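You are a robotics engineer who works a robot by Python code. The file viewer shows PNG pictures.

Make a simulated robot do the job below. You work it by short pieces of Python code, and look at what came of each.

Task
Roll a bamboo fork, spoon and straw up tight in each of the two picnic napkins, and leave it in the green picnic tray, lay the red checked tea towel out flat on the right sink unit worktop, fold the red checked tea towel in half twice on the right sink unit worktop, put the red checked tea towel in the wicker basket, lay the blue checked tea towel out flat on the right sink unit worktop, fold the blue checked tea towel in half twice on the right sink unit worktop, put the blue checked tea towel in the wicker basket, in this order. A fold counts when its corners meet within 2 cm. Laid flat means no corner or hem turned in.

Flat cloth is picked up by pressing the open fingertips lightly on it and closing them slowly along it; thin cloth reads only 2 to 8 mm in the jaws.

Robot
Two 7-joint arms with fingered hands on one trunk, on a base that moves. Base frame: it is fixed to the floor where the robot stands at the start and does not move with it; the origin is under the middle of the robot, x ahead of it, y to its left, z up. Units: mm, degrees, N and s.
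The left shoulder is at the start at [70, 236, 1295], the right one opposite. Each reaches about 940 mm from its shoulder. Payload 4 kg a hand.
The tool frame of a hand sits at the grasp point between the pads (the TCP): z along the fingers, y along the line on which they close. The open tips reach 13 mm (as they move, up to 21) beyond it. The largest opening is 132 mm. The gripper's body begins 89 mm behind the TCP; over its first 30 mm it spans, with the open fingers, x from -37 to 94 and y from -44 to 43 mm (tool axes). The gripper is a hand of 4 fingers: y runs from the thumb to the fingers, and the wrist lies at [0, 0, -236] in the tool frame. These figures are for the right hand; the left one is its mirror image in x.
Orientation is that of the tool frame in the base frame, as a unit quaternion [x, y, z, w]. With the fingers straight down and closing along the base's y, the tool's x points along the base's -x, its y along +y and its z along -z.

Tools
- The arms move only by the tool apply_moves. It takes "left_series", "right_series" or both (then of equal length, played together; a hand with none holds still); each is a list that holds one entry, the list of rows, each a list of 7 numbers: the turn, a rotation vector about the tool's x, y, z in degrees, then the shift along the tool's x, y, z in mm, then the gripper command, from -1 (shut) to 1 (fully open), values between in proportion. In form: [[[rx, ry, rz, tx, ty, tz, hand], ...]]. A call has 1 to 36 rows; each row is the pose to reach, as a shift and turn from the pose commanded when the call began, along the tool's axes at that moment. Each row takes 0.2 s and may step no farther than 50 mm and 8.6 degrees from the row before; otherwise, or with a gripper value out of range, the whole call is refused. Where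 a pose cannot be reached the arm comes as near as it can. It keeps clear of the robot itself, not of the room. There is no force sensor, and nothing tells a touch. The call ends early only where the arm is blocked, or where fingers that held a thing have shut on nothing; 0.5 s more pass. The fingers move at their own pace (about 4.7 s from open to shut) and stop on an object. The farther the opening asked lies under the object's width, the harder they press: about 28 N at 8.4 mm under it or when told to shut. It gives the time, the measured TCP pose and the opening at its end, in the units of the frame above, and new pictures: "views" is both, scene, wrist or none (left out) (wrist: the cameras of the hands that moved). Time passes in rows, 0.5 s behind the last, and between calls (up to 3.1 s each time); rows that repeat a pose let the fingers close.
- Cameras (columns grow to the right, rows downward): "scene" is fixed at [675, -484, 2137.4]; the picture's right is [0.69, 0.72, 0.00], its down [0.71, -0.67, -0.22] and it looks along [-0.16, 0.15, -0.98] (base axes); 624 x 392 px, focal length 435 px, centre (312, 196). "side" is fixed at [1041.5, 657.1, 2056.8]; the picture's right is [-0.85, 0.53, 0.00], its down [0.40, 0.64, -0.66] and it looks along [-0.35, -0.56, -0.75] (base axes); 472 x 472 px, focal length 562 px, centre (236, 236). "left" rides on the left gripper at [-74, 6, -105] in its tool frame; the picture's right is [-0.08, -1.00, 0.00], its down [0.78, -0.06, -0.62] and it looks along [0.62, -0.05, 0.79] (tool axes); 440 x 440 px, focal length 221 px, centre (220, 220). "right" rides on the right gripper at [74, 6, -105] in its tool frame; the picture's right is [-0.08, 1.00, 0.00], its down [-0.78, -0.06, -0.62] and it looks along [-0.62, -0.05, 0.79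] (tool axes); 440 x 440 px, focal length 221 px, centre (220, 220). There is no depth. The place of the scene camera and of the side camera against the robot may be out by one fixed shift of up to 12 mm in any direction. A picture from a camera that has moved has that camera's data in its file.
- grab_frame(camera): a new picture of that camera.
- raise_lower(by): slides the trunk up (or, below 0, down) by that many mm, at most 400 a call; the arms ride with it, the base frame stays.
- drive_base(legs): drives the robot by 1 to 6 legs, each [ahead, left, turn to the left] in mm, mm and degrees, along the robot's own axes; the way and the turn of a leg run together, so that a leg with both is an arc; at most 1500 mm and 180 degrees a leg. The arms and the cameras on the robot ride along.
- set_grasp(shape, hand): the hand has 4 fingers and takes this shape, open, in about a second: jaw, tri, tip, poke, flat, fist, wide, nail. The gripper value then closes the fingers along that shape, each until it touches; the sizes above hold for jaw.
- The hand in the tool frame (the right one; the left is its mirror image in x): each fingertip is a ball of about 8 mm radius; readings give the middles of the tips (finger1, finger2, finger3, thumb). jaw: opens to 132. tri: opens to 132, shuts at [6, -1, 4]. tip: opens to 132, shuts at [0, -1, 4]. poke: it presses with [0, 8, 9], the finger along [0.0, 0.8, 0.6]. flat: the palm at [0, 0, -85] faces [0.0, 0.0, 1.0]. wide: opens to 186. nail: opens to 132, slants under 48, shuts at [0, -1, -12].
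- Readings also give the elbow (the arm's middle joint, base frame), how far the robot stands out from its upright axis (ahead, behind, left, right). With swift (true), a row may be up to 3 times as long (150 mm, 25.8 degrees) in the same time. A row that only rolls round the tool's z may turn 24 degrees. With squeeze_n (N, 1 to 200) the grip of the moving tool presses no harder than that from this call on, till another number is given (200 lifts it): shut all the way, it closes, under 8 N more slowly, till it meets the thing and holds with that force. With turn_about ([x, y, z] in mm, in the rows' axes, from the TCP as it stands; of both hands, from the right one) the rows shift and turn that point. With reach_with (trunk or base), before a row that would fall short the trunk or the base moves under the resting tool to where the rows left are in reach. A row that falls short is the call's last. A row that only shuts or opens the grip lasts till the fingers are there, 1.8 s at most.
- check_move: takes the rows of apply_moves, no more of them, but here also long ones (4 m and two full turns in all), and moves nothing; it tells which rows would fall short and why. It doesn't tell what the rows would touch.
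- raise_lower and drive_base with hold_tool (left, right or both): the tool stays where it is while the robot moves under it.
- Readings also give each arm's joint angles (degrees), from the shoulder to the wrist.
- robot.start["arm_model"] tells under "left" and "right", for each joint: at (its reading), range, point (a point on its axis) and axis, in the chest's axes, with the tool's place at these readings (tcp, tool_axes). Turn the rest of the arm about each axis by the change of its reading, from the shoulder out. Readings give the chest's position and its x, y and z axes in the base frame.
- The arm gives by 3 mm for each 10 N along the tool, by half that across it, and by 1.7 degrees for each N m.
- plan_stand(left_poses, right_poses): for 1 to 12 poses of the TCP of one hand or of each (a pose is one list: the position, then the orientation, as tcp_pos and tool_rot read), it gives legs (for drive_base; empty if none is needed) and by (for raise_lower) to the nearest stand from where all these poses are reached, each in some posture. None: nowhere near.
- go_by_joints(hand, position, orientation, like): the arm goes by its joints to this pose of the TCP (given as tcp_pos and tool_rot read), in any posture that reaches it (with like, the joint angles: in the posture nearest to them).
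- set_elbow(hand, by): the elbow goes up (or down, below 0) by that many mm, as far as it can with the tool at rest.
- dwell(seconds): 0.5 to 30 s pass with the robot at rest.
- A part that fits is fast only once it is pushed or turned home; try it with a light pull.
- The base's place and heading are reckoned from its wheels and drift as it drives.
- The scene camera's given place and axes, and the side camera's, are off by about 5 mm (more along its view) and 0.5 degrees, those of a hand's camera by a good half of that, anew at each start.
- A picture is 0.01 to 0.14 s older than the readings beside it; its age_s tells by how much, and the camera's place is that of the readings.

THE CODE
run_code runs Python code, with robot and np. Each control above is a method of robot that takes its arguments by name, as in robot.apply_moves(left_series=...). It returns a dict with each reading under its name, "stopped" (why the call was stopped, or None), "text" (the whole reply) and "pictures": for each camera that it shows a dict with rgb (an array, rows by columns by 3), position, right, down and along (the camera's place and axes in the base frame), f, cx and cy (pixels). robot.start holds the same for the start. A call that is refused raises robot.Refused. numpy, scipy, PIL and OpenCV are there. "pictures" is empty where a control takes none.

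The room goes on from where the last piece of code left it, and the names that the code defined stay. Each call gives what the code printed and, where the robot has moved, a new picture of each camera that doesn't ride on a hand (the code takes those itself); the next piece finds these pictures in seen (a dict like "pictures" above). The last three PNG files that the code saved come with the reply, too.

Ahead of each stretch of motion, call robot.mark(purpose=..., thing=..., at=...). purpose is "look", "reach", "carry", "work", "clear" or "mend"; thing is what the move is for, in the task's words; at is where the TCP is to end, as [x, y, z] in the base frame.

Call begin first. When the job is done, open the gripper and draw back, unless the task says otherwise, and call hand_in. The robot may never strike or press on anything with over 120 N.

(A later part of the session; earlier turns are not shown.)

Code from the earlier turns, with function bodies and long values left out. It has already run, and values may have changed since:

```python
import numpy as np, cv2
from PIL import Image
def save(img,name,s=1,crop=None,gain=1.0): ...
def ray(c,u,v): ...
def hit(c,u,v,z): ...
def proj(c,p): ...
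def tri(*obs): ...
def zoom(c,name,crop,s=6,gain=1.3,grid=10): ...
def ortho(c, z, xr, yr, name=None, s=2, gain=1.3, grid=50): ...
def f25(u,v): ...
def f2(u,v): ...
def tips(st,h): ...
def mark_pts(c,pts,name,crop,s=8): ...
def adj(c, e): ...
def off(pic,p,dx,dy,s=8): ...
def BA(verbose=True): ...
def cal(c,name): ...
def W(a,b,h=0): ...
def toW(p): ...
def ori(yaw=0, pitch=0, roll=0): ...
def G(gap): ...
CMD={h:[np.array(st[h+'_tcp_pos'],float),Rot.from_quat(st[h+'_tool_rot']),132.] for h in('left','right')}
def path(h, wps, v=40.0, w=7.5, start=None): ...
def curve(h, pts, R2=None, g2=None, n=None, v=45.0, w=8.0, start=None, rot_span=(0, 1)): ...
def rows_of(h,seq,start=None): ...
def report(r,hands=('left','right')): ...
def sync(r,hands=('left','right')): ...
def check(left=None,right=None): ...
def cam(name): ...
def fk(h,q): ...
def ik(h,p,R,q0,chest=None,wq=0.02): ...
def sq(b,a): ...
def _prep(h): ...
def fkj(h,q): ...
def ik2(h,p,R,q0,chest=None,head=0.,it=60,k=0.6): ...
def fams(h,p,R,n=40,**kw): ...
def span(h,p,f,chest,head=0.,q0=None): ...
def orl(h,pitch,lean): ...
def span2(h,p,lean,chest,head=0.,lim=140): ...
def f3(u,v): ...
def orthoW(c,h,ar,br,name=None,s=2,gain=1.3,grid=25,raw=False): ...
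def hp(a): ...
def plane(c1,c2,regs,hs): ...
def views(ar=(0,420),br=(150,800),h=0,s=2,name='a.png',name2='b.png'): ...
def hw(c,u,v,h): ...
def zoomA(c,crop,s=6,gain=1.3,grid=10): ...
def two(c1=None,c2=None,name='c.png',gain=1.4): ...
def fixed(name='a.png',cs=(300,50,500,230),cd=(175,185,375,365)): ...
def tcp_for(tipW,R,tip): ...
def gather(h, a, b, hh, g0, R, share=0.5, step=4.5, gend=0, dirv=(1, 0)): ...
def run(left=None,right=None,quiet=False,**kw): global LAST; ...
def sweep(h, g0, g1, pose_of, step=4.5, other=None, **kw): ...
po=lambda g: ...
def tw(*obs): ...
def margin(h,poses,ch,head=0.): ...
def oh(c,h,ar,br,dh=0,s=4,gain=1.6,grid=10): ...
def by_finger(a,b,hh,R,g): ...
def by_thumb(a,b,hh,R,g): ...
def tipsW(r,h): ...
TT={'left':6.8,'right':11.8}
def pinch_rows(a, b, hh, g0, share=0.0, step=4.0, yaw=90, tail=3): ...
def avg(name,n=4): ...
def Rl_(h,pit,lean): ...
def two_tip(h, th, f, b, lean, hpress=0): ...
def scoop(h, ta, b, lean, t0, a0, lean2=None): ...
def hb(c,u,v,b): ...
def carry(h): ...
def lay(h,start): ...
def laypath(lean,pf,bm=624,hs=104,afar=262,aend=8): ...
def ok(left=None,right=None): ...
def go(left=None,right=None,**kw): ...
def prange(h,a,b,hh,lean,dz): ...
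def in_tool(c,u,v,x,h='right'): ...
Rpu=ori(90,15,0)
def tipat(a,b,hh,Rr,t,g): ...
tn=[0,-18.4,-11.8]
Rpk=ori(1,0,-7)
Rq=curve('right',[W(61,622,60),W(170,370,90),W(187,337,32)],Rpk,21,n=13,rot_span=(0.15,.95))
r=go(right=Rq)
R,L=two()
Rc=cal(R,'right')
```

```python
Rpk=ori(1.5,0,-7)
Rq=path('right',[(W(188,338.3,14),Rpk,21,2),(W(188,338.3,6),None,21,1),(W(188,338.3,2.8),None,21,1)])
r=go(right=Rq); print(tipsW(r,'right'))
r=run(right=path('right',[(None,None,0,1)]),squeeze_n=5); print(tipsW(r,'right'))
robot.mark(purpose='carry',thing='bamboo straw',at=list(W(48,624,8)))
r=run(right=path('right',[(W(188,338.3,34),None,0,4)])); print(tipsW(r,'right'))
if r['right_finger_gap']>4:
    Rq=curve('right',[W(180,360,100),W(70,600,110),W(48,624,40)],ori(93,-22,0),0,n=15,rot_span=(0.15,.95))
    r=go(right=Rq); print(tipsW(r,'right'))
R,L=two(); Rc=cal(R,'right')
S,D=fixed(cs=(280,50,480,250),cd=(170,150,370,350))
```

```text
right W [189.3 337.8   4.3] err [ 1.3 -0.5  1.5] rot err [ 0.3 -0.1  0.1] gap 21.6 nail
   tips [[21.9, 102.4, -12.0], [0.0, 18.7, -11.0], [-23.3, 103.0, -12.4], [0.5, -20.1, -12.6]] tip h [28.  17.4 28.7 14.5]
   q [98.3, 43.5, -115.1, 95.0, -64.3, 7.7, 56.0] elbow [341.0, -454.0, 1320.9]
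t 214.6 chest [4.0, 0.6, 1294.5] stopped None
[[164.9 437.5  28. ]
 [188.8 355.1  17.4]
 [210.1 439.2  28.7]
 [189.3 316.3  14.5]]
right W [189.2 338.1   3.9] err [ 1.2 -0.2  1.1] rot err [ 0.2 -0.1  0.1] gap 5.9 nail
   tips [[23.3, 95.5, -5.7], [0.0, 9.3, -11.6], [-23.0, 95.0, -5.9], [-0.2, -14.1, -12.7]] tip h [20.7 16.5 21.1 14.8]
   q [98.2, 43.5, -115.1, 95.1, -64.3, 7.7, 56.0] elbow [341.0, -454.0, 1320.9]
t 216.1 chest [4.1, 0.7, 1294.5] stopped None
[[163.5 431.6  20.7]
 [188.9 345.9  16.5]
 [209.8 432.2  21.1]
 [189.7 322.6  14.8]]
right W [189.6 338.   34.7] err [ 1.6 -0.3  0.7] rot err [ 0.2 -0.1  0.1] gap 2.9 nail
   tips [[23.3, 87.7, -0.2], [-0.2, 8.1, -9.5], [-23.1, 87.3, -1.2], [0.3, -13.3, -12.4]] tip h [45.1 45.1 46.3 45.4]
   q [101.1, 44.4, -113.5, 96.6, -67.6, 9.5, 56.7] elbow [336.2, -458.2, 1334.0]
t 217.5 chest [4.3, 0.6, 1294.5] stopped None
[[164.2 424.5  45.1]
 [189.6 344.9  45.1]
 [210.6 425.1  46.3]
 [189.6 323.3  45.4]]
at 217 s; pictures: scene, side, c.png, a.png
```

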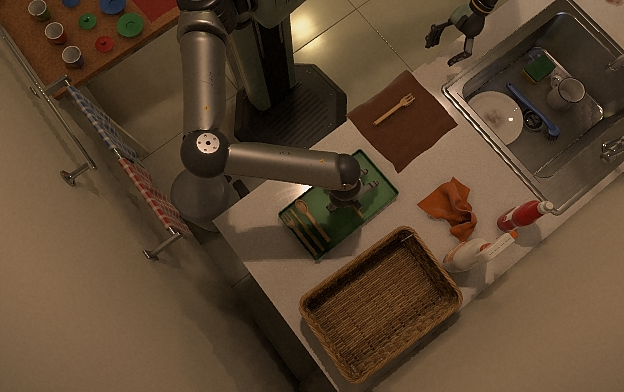

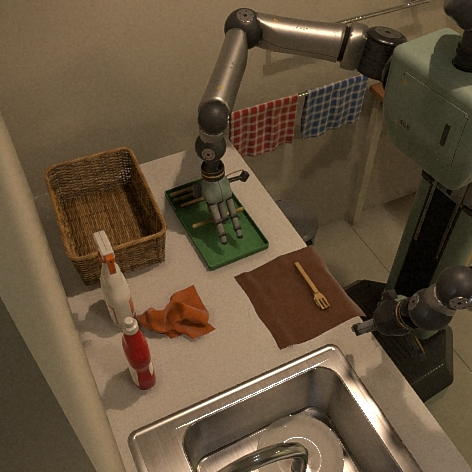

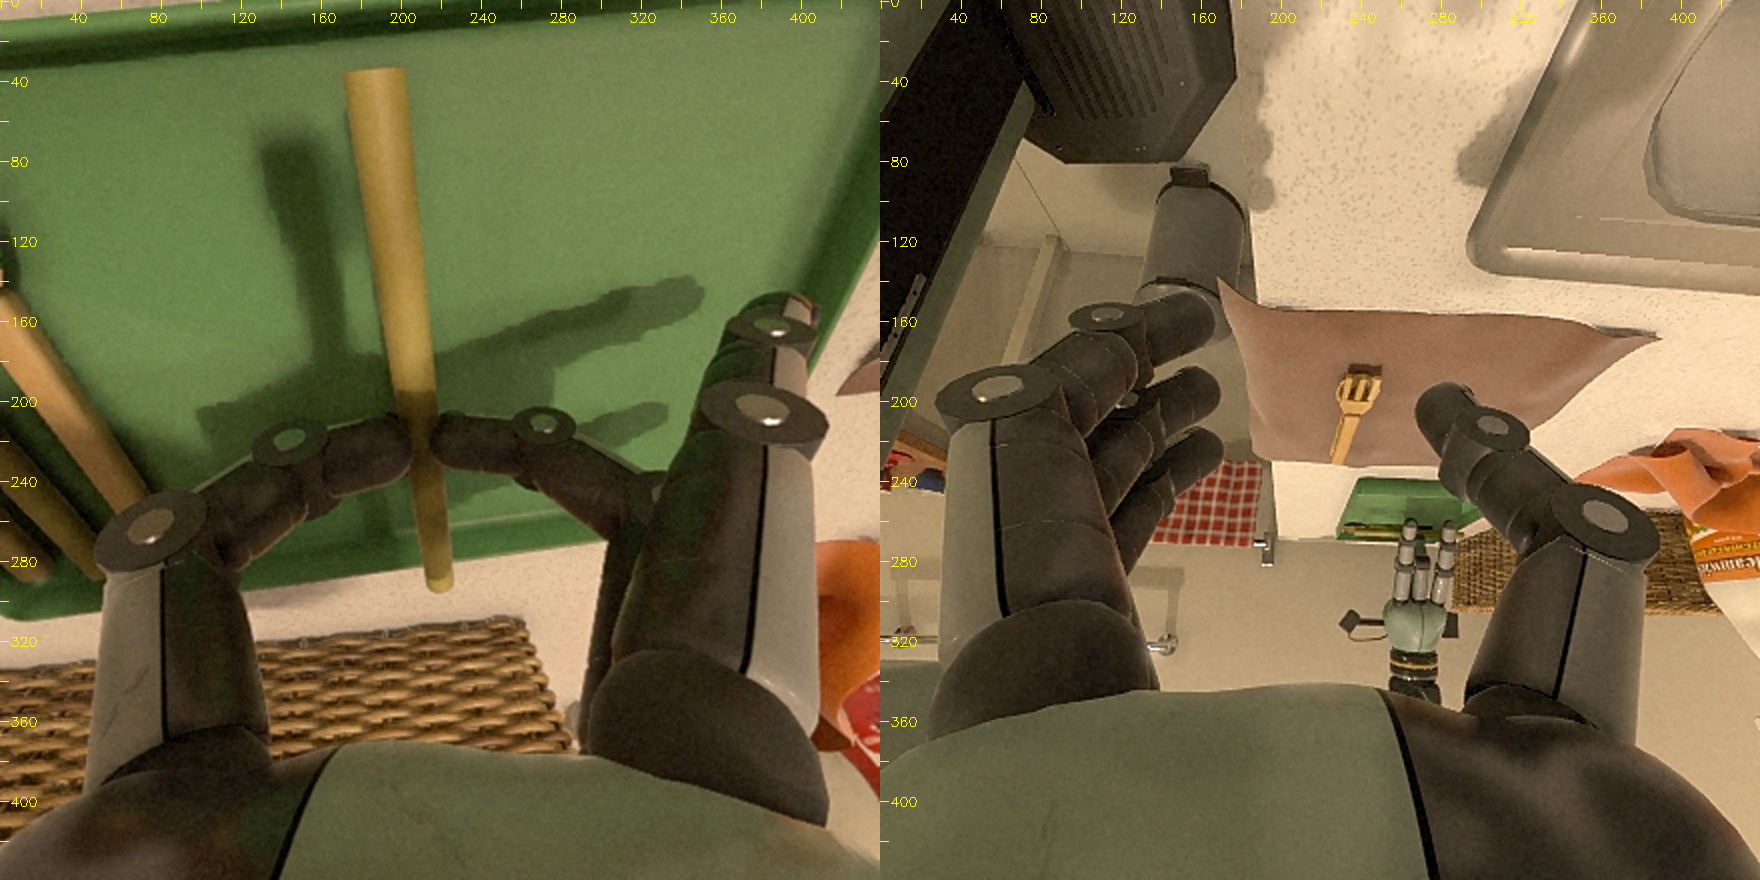

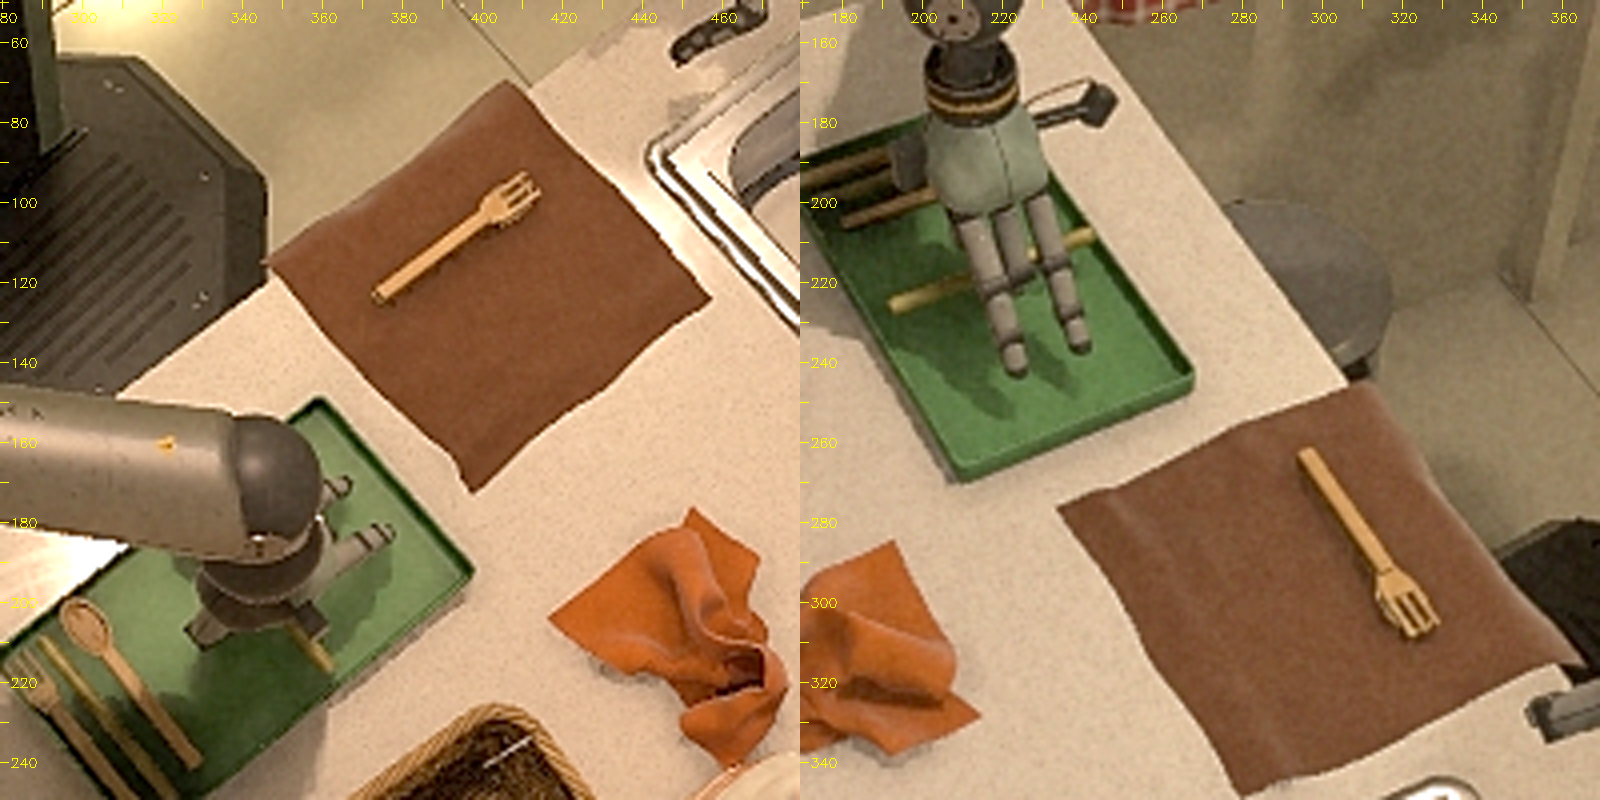

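```python
Rpl=ori(93,-22,0)
Rq=curve('right',[W(175,400,75),W(75,600,85),W(48,624,40)],Rpl,0,n=14,rot_span=(0.1,1))
Rq+=path('right',[(W(46,624,14),None,0,2),(W(45.5,624,7.7),None,0,1)],start=Rq[-1])
r=go(right=Rq); print(tipsW(r,'right'))
R,L=two(); Rc=cal(R,'right')
S,D=fixed(cs=(340,50,470,180),cd=(240,230,370,360))
```

```text
right W [ 45.4 624.3  10.3] err [-0.1  0.3  2.6] rot err [0.7 0.1 0. ] gap 3.7 nail
   tips [[23.3, 87.7, -0.2], [0.4, 9.3, -10.0], [-22.6, 83.3, 0.4], [-0.2, -12.1, -12.7]] tip h [-22.9  15.9 -22.7  26.7]
   q [105.2, -9.7, -118.5, 109.9, -68.6, -15.0, 31.0] elbow [400.0, -149.9, 1369.1]
t 221.8 chest [2.6, 2.3, 1295.0] stopped None
[[-34.4 596.5 -22.9]
 [ 33.  623.4  15.9]
 [-32.2 642.6 -22.7]
 [ 51.6 625.1  26.7]]
at 222 s; pictures: scene, side, c.png, a.png
```

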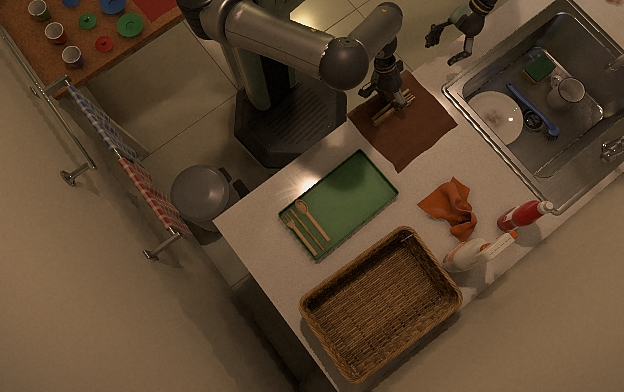

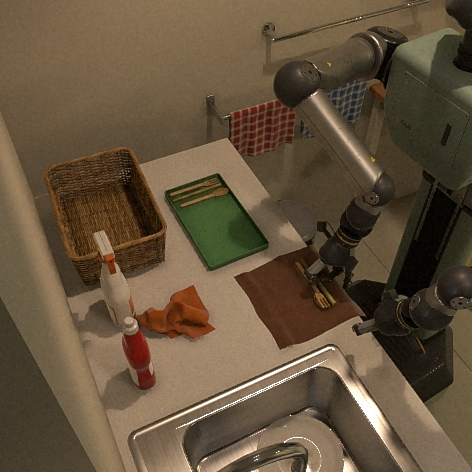

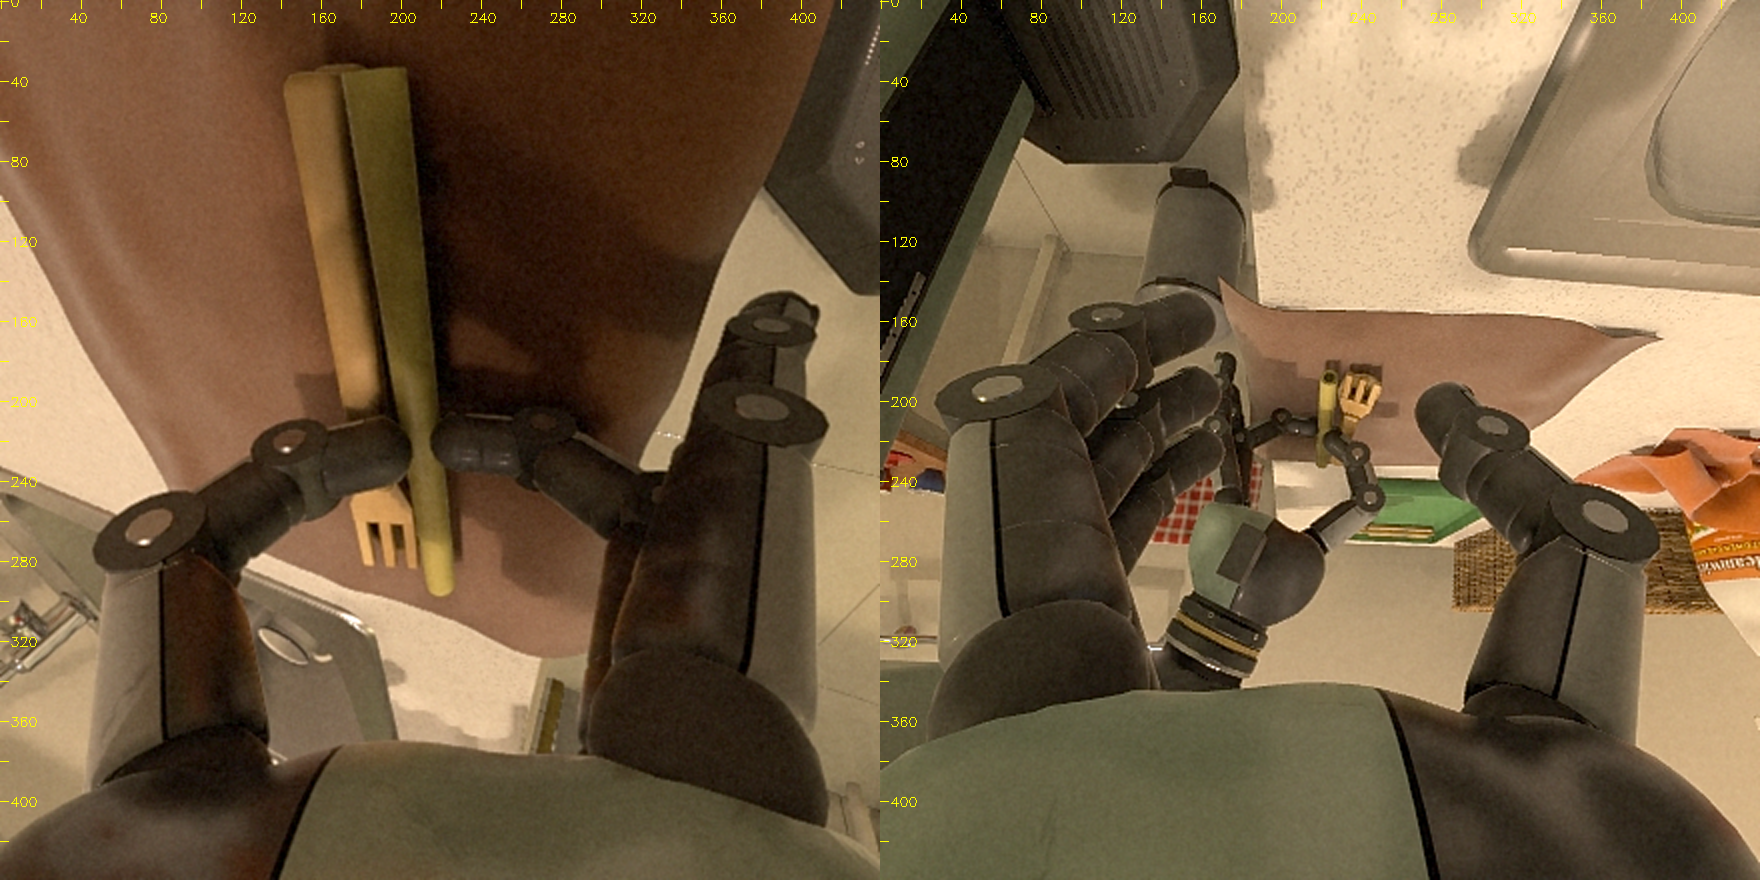

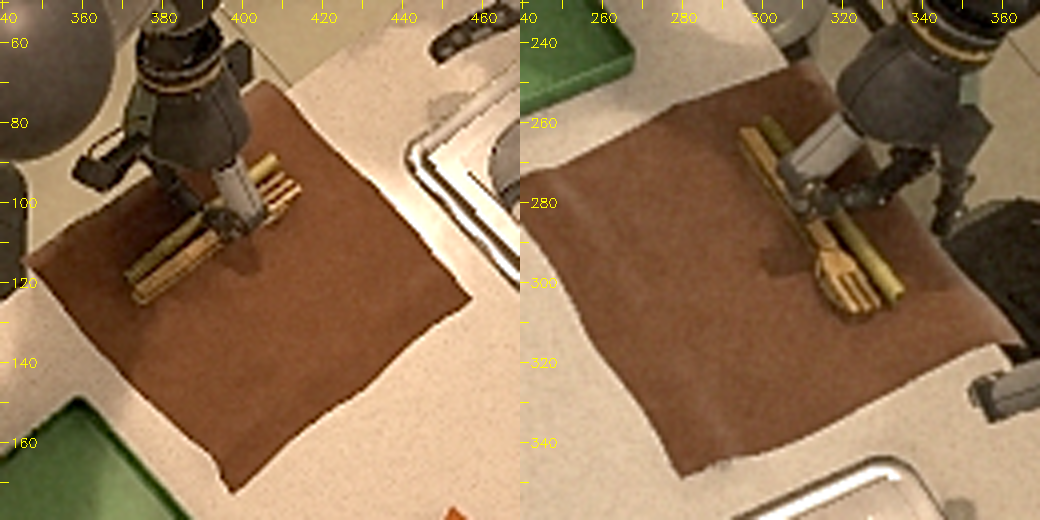

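```python
Rq=path('right',[(W(47,624,11),None,9,1),(W(50,624,11.5),None,16,1),(W(54,624,12),None,18,2)])
r=go(right=Rq); print(tipsW(r,'right'))
R1=cam('right')
robot.mark(purpose='clear',thing='brown picnic napkin',at=list(W(-5,530,70)))
Rq=curve('right',[W(50,624,50),W(20,580,85),W(-5,530,70)],Rl_('right',0,20),60,n=7)
r=go(right=Rq)
r=robot.set_grasp(shape='jaw',hand='right'); LAST=r; CMD['right'][2]=132.
R,L=two(); Rc=cal(R,'right'); Lc=cal(L,'left')
S,D=fixed(cs=(340,50,470,180),cd=(240,230,370,360))
Image.fromarray(np.hstack([oh(R,'right',(-50,130),(480,770),0,s=3),oh(L,'left',(-50,130),(480,770),0,s=3)])).save('b.png')
```

```text
right W [ 55.  623.3  11.5] err [ 1.  -0.7 -0.5] rot err [0.6 0.1 0.1] gap 19.1 nail
   tips [[23.1, 101.3, -11.9], [-0.1, 17.0, -10.8], [-23.4, 102.6, -11.2], [0.0, -19.2, -11.7]] tip h [-15.9  15.  -18.   29.7]
   q [105.4, -8.7, -118.6, 109.1, -67.9, -14.5, 29.2] elbow [401.2, -156.0, 1371.1]
t 223.7 chest [4.2, 2.3, 1294.8] stopped None
[[-41.9 595.2 -15.9]
 [ 35.2 622.6  15. ]
 [-45.  641.6 -18. ]
 [ 68.2 624.3  29.7]]
right W [ -4.8 529.3  69.7] err [ 0.2 -0.7 -0.3] rot err [ 0.3  0.3 -0.2] gap 59.6 nail
   tips [[22.0, 102.8, -12.4], [0.4, 38.6, -2.9], [-23.2, 100.7, -11.0], [-0.1, -39.2, -5.7]] tip h [73.3 72.1 87.3 75.3]
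   q [106.5, 33.9, -113.2, 132.9, -51.5, -3.6, 11.5] elbow [365.0, -404.9, 1369.9]
t 225.7 chest [4.1, 1.1, 1294.7] stopped None
at 227 s; pictures: scene, side, c.png, a.png, b.png
```

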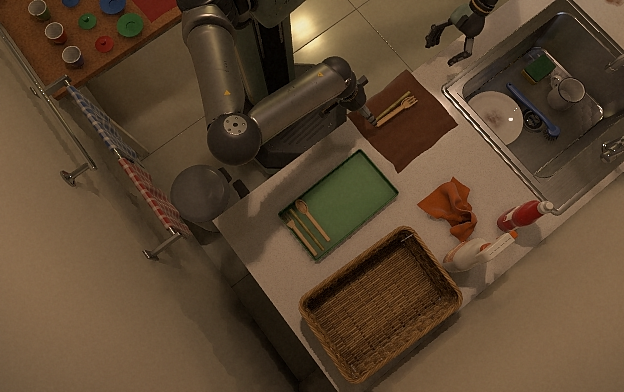

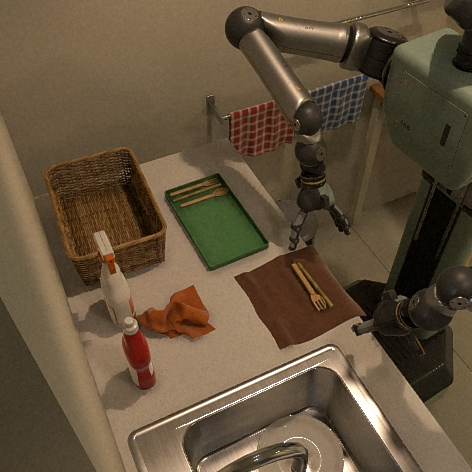

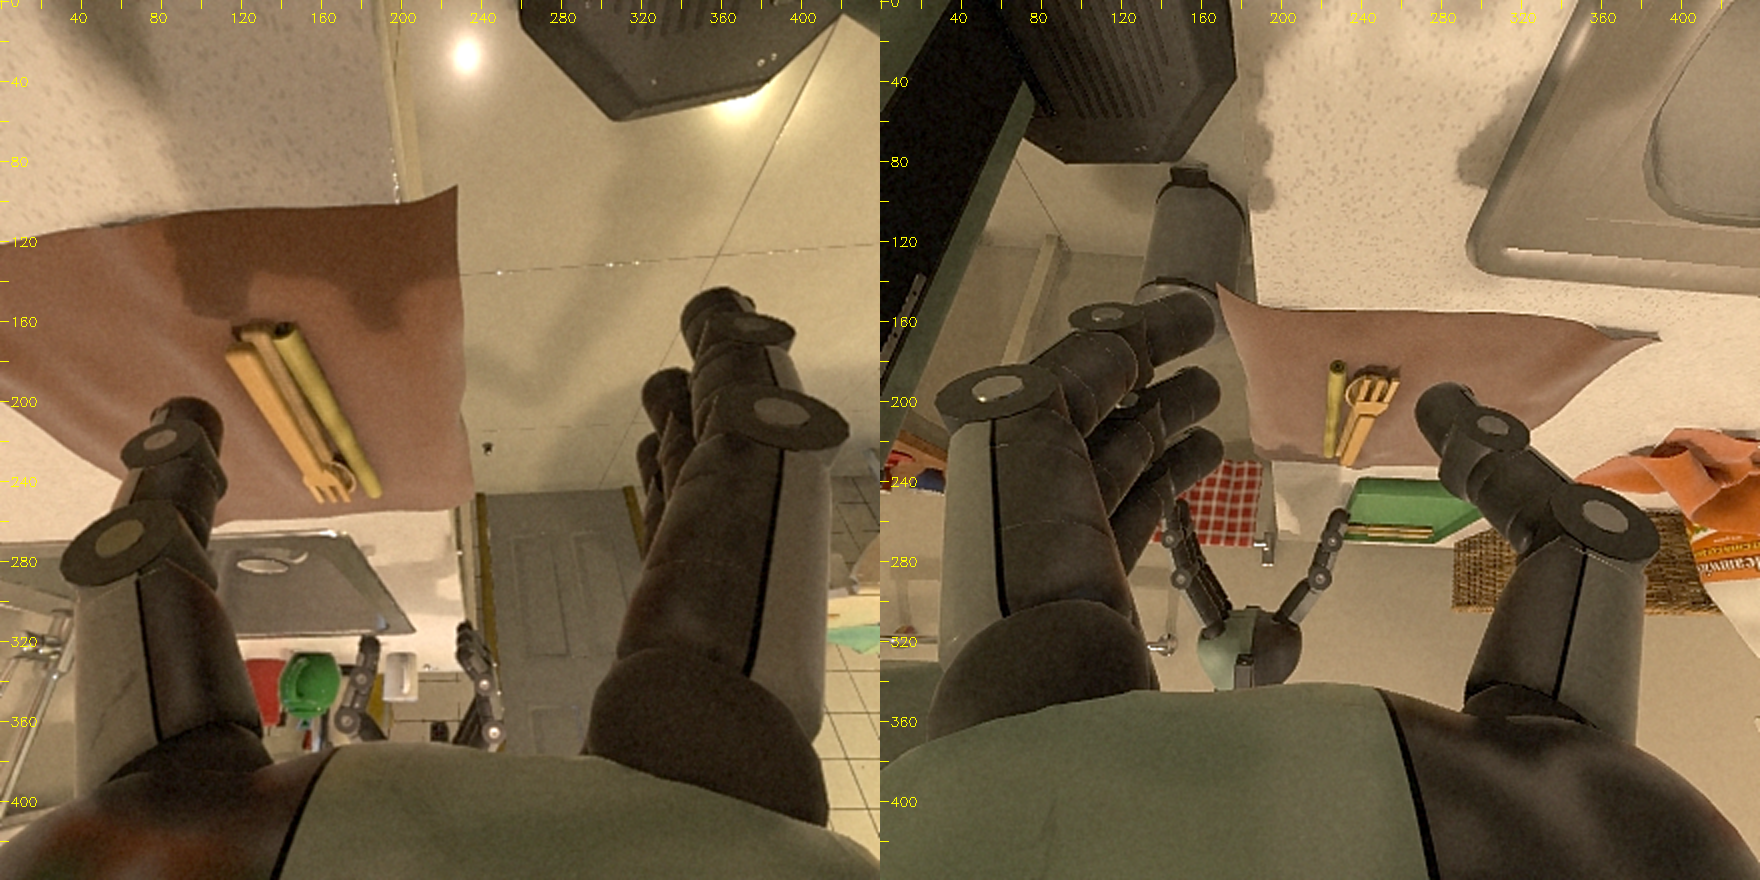

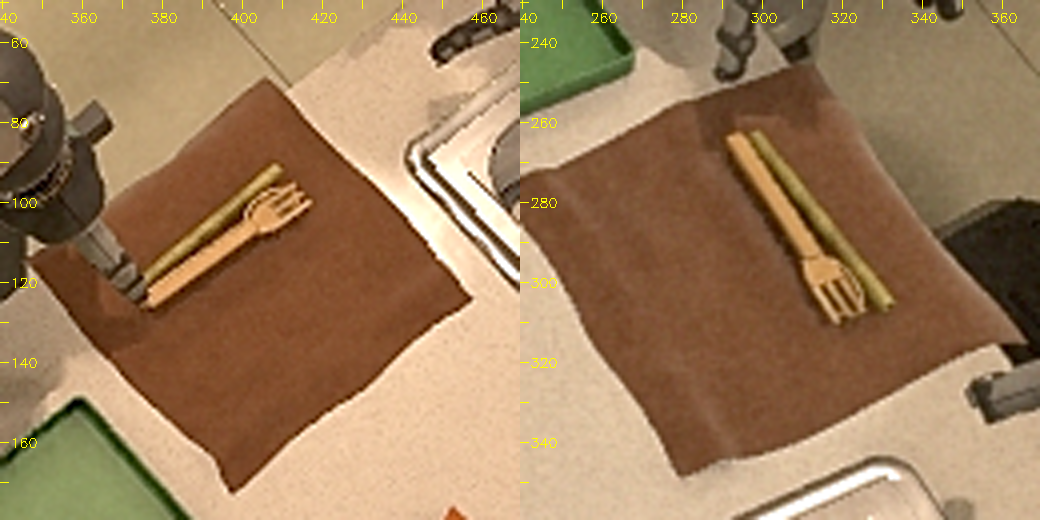

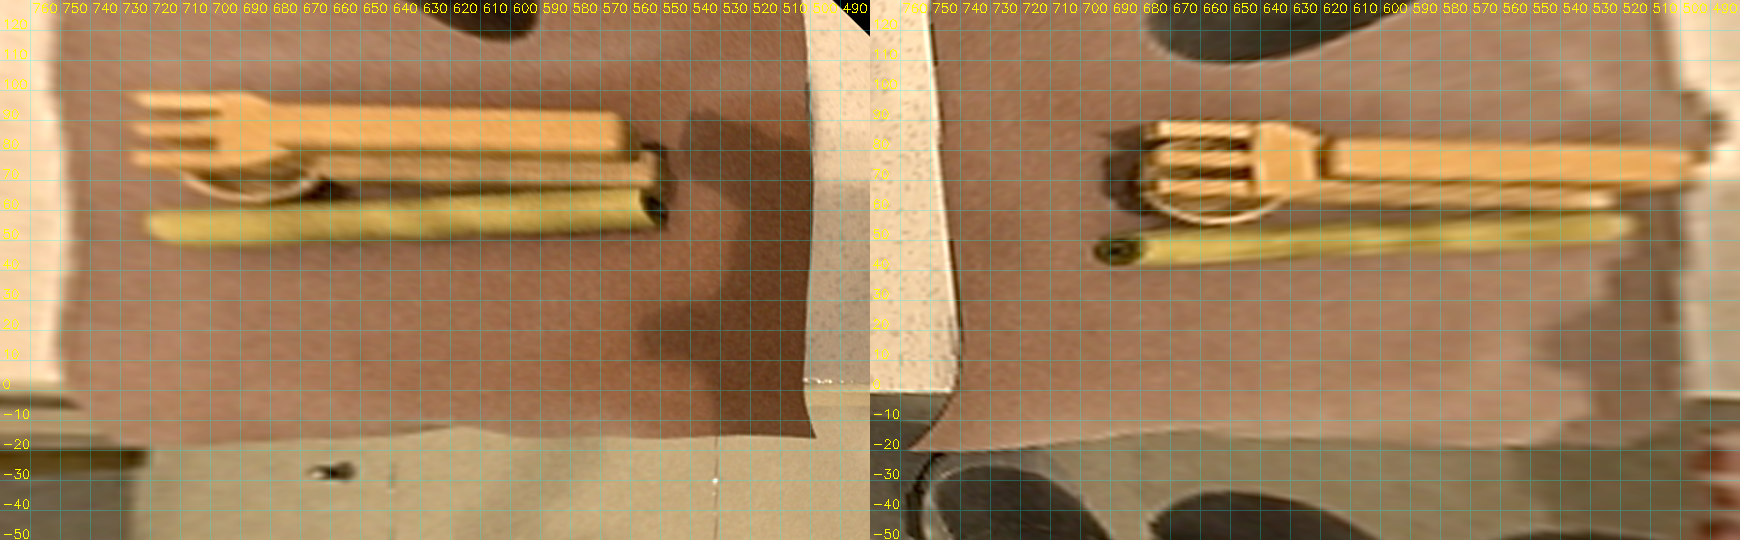

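```python
A0={'left':1.,'right':3.}
def scoop2(h,b,lean=15,ta=55,deep=4):
    t0=TT[h]; a0=A0[h]; th=(a0+ta-3,t0)
    way=[(-45,-2),(-44,-13),(-40,-24),(-34,-31),(-28,-34),(-22,-34),(-16,-31),(-13,-25),(-12,-17),(-12,-9),(-12,-1),(-10,5),(-5,7.5),(0,7.5),(deep,7.5)]
    s=[two_tip(h,th,(a0+x,t0+y),b,lean) for x,y in way]
    f=(a0+deep,t0+7.5)
    for x in np.arange(th[0]-3,f[0]+19,-5.6): s.append(two_tip(h,(x,t0+6.5),f,b,lean))
    p,Rr,_=by_finger(f[0],b,f[1],Rl_(h,2,lean),0)
    return s+[(p,Rr,0.)]*3
ch0=np.array(LAST['chest position'])
for dz in(0,60,110,160):
    print(dz,[min(margin(h,[(p,Rr) for p,Rr,g in scoop2(h,b)],ch0+[0,0,dz])) for h,b in(('left',726),('right',524))],
      [[(prange('right',a,572,25,ln,dz),prange('left',a,660,25,ln,dz)) for a in(60,90)] for ln in(12,)])
```

```text
0 [8, 10] [[([-45, 75], [-145, 45]), ([-50, 50], [-145, 40])]]
60 [15, 17] [[([-45, 55], [-145, 45]), ([-80, 45], [-145, 40])]]
110 [20, 21] [[([-75, 50], [-140, 40]), ([-80, 45], [-135, 35])]]
160 [21, 21] [[([-80, 45], [-125, 40]), ([-115, 40], [-125, 35])]]
at 227 s; pictures: none, as the robot has not moved
```

```python
o={}
for h,b in(('left',725),('right',525)):
    s=scoop2(h,b); p,Rr,g=s[0]; q=toW(p)
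    c0=toW(CMD[h][0])
    ap=curve(h,[W(q[0],(q[1]+c0[1])/2,65),W(q[0],q[1],45),W(q[0],q[1],q[2]+6)],Rr,g,n=10,rot_span=(0,.9))
    o[h]=ap+s
robot.mark(purpose='reach',thing='brown picnic napkin',at=list(o['right'][-1][0]))
r=go(**o,squeeze_n=10)
print(tipsW(r,'left'),tipsW(r,'right'))
R,L=two()
S,D=fixed(cs=(330,40,480,190),cd=(230,220,380,370))
```

```text
STOPPED/SHORT: stopped in row 33 (right hand): the held thing left the tool; the commanded pose is now the measured one | stopped in row 33 (right hand): the held thing left the tool; the commanded pose is now the measured one
left W [ 12.8 726.6  18.9] err [0. 0. 0.] rot err [0. 0. 0.] gap 0.0 jaw
   tips [[-22.6, 1.1, 4.1], [0.4, 9.3, 8.4], [23.1, -0.3, 4.7], [0.0, -7.9, 4.6]] tip h [ 9.1 11.3 20.3 14.1]
   q [101.9, 49.1, -117.5, 122.6, -57.5, 5.0, -24.3] elbow [315.9, 479.9, 1331.0]
right W [ 16.  522.3  23.4] err [0. 0. 0.] rot err [0. 0. 0.] gap 11.9 jaw
   tips [[22.9, 13.2, 5.7], [0.2, 13.3, 5.7], [-22.0, 14.0, 4.1], [-0.9, -17.2, 5.1]] tip h [12.5 18.2 25.4 18.2]
   q [102.2, 29.6, -116.3, 124.5, -52.5, -2.7, 7.1] elbow [382.1, -383.0, 1348.0]
t 233.9 chest [4.5, 0.7, 1294.1] stopped stopped in row 33 (right hand): the held thing left the tool; the commanded pose is now the measured one
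[[ 11.3 747.4   9.1]
 [  3.2 724.1  11.3]
 [ 13.1 703.1  20.3]
 [ 20.5 725.4  14.1]] [[  2.6 501.6  12.5]
 [  2.6 523.6  18.2]
 [  2.  544.6  25.4]
 [ 33.1 524.6  18.2]]
at 235 s; pictures: scene, side, c.png, a.png
```

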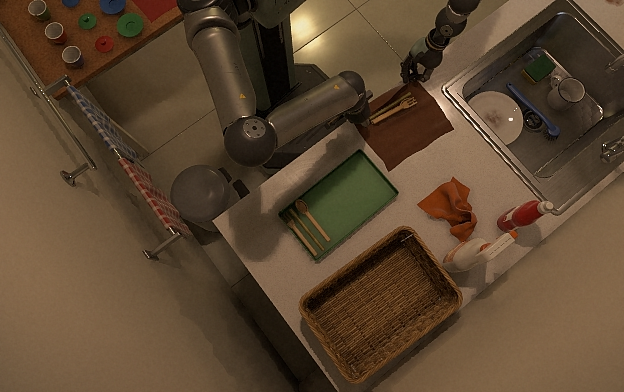

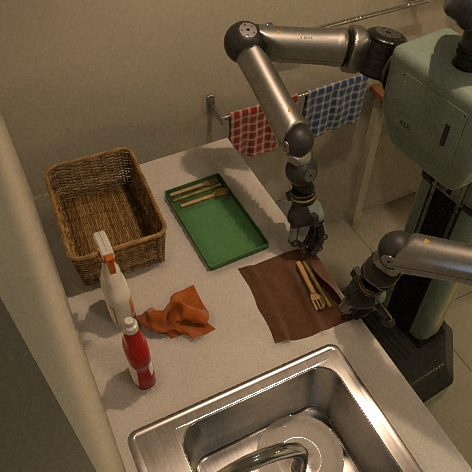

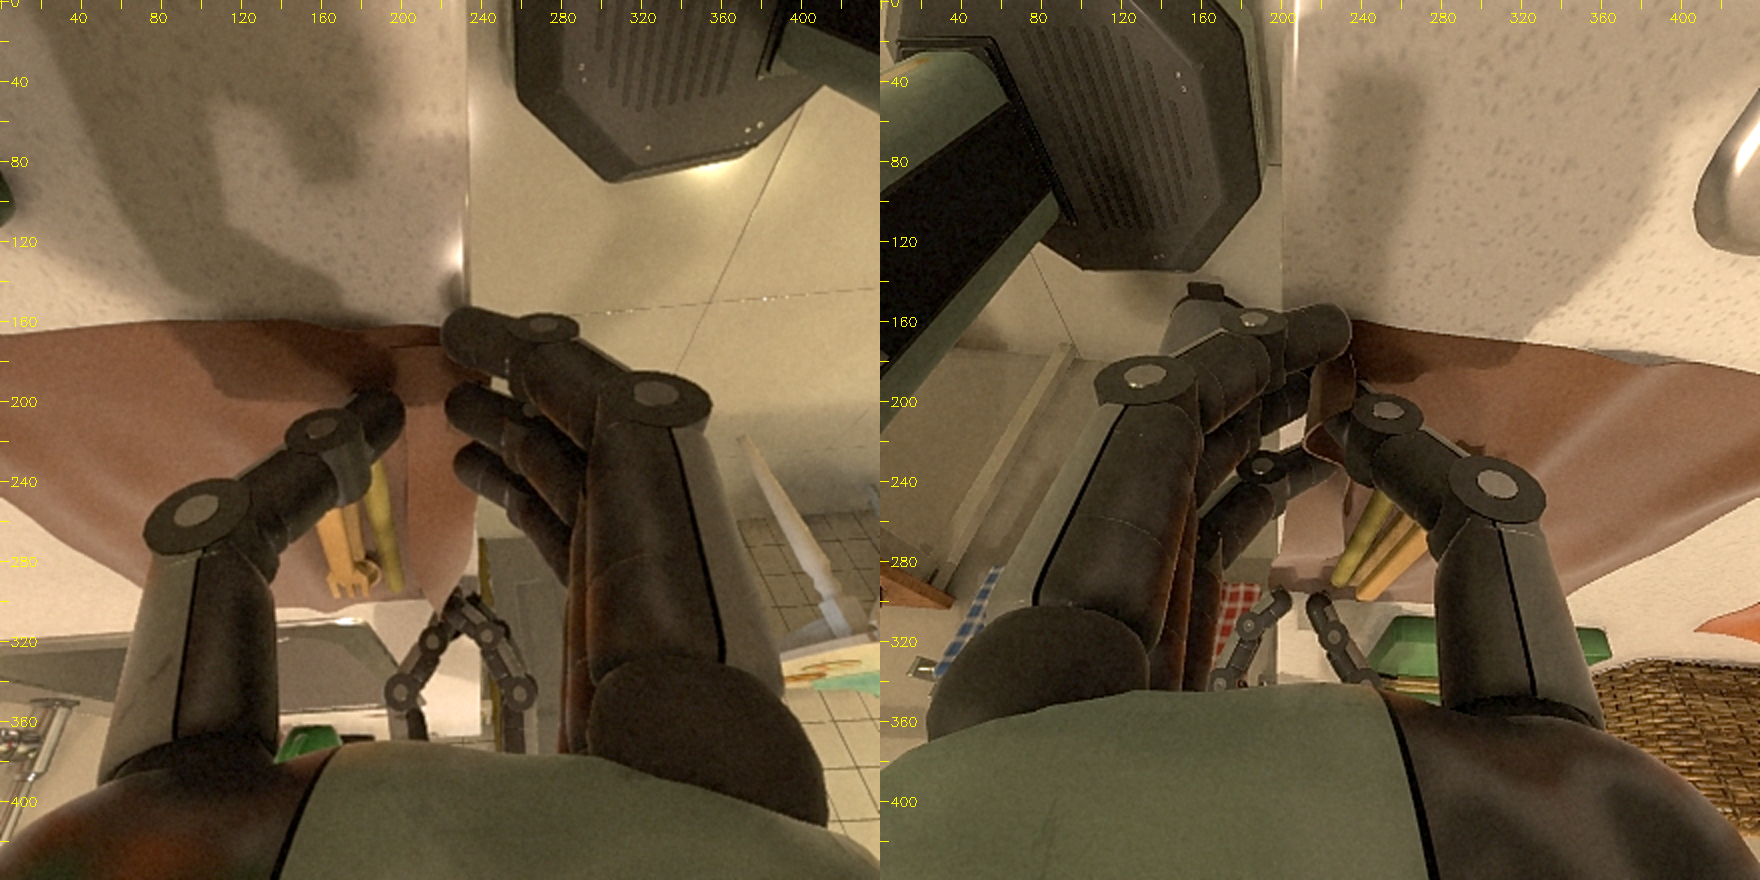

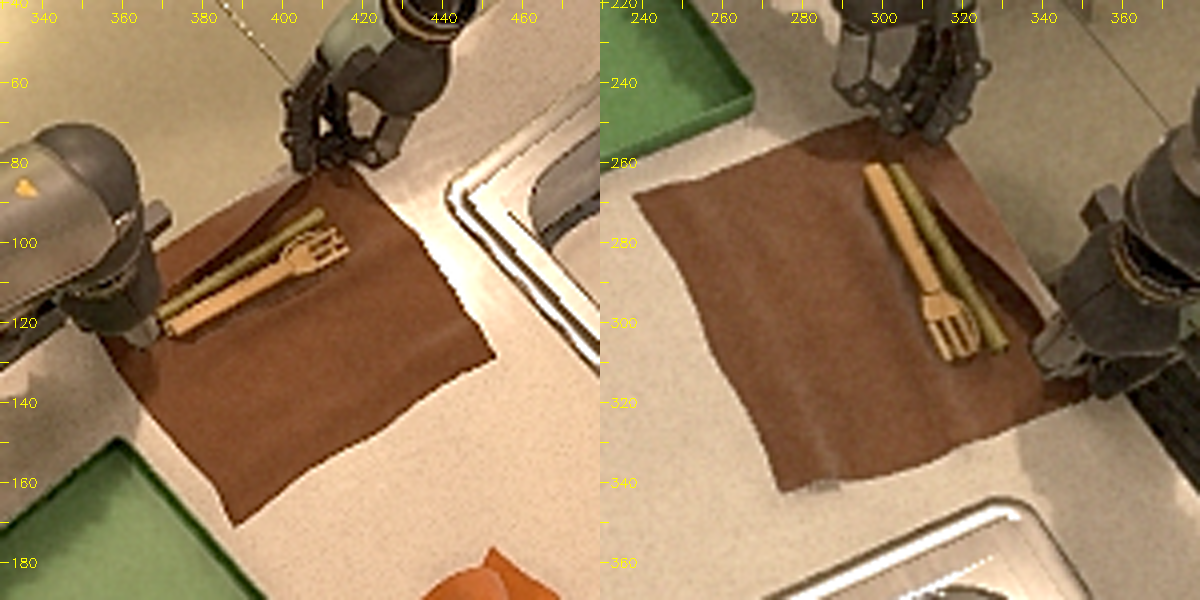

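```python
R,L,S,D=avg('right'),avg('left'),avg('scene'),avg('side'); Rc,Lc,Sc,Dc=cal(R,'right'),cal(L,'left'),cal(S,'scene'),cal(D,'side')
Image.fromarray(np.hstack([zoomA(R,(140,140,280,320),6,2.0),zoomA(L,(170,140,310,320),6,2.0)])).save('a.png')
Image.fromarray(np.hstack([np.array(orthoW(c,hh,(-40,250),(470,780),None,s=2.8,gain=1.5,grid=20)) for c,hh in((Sc,4),(Dc,4))])).save('b.png')
print([hw(Rc,u,v,hh) for u,v,hh in((195,172,8),(202,200,8),(203,250,10),(244,190,6),(238,230,6),(185,163,4.5),(100,163,4.5))])
```

```text
[array([ 26.6, 507.2,   8. ]), array([ 26. , 531.4,   8. ]), array([ 34.1, 594.1,  10. ]), array([ -2.1, 527.6,   6. ]), array([  2.3, 573.2,   6. ]), array([ 31.7, 502.9,   4.5]), array([ 78.7, 497.4,   4.5])]
at 239 s; pictures: a.png, b.png
```

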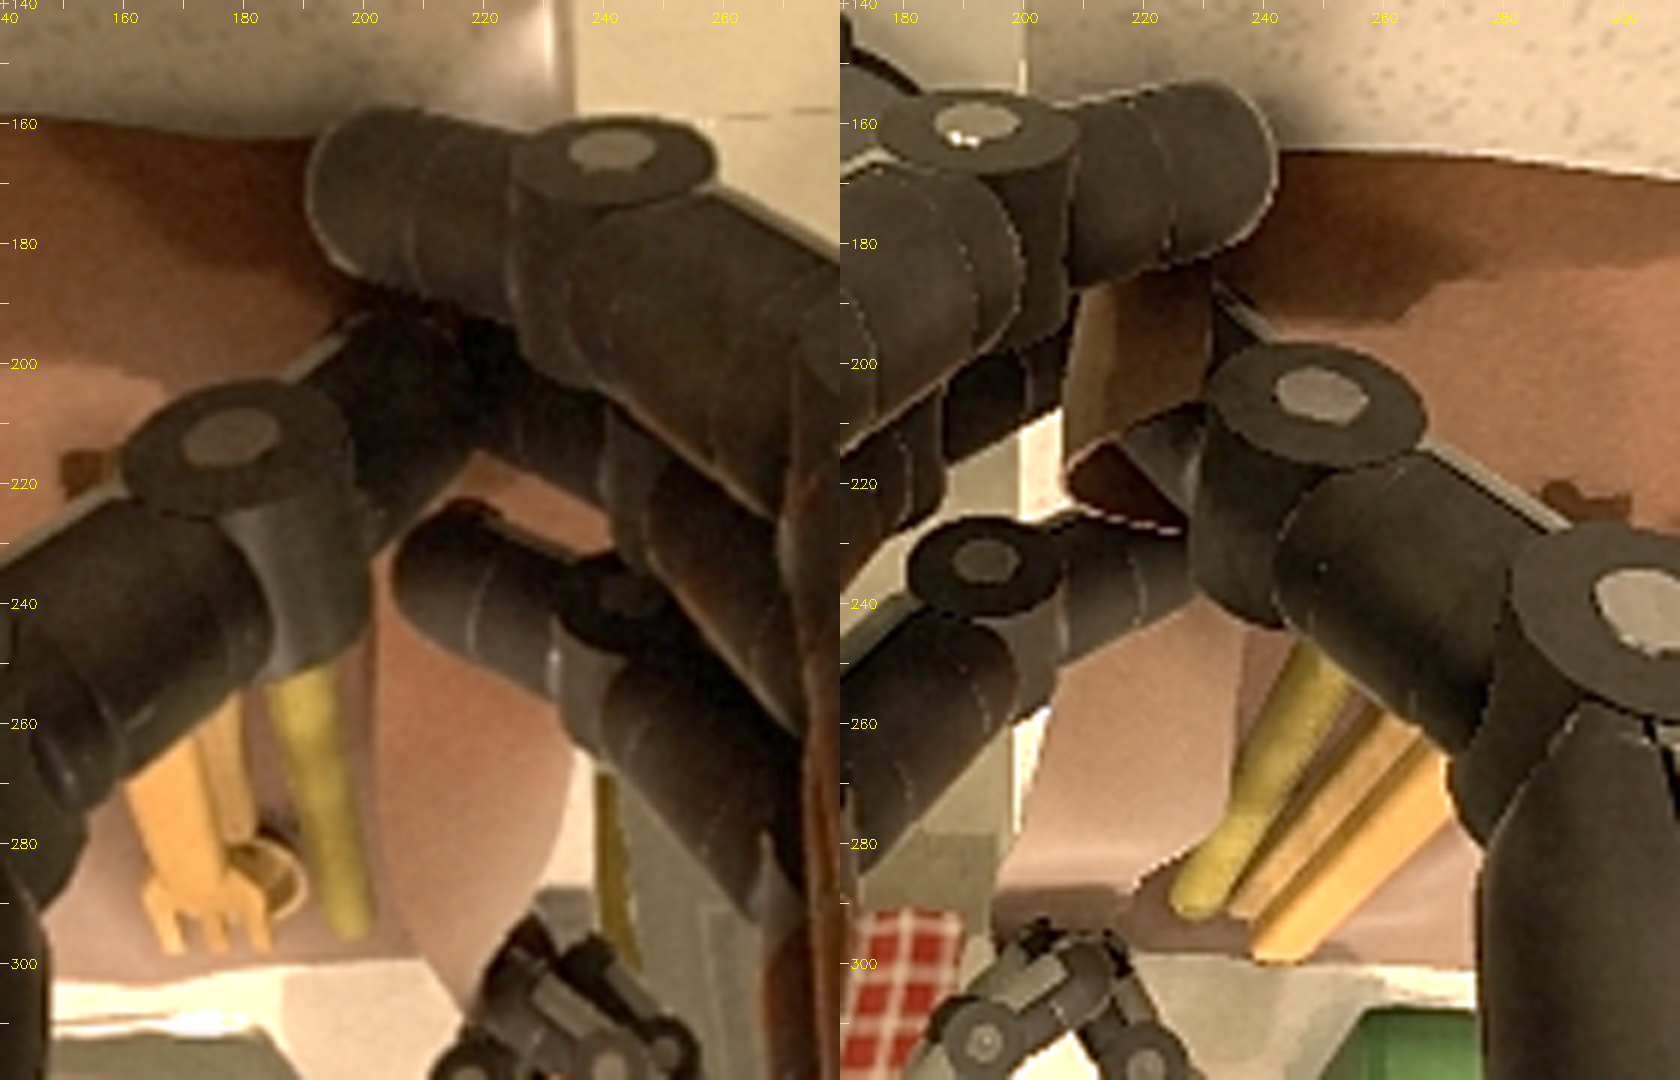

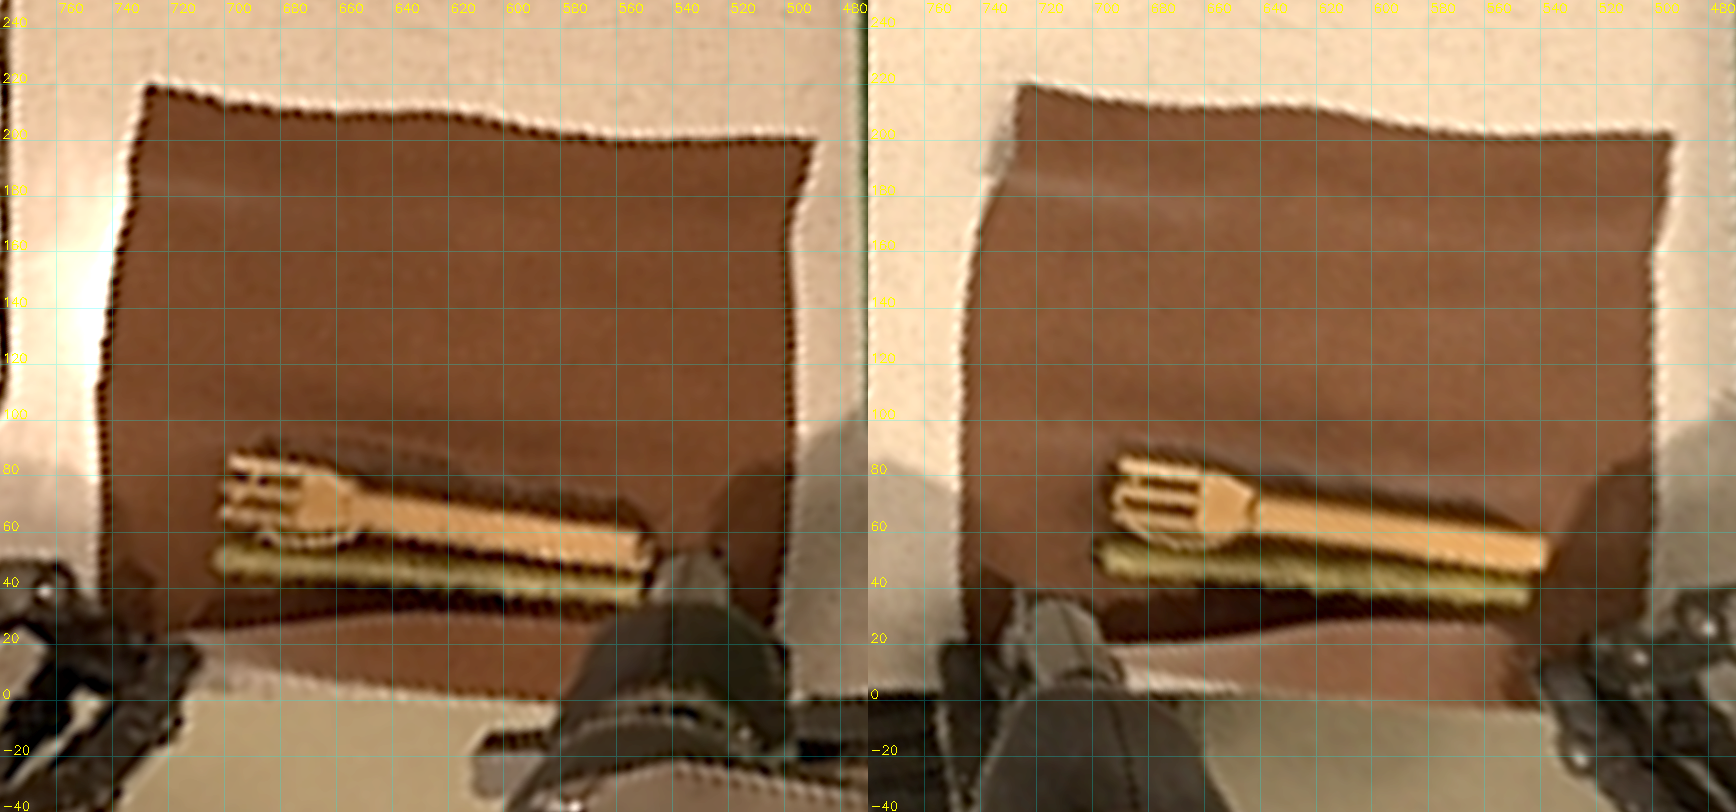

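```python
robot.mark(purpose='mend',thing='brown picnic napkin',at=list(W(10,570,45)))
Lq=curve('left',[W(14,727,35),W(22,728,46)],Rl_('left',2,18),0,n=7)
Rq=curve('right',[W(14,524,45),W(8,560,52)],Rl_('right',0,12),40,n=7)
r=go(left=Lq,right=Rq)
R,L=two()
S,D=fixed(cs=(330,40,480,190),cd=(230,220,380,370))
```

```text
left W [ 22.2 728.4  45.9] err [ 0.2  0.4 -0.1] rot err [-0.1  0.   0.2] gap 0.0 jaw
   tips [[-23.5, -3.3, 2.5], [0.5, 11.5, 7.9], [22.5, -4.4, 3.5], [-0.3, -3.0, 3.5]] tip h [36.1 39.  49.4 42.4]
   q [104.0, 51.8, -115.4, 122.4, -58.1, 9.4, -25.8] elbow [303.0, 491.0, 1339.0]
right W [  8.  560.4  52.1] err [-0.   0.4  0.1] rot err [-0.1  0.1 -0.1] gap 38.9 jaw
   tips [[22.7, 28.2, 5.1], [-0.1, 28.0, 5.1], [-23.3, 28.7, 5.1], [-0.2, -29.0, 3.8]] tip h [42.5 47.2 51.9 48.4]
   q [105.1, 21.1, -111.6, 123.5, -57.5, -0.3, 16.3] elbow [396.1, -333.1, 1369.9]
t 240.9 chest [4.7, 1.0, 1294.2] stopped None
at 241 s; pictures: scene, side, c.png, a.png
```

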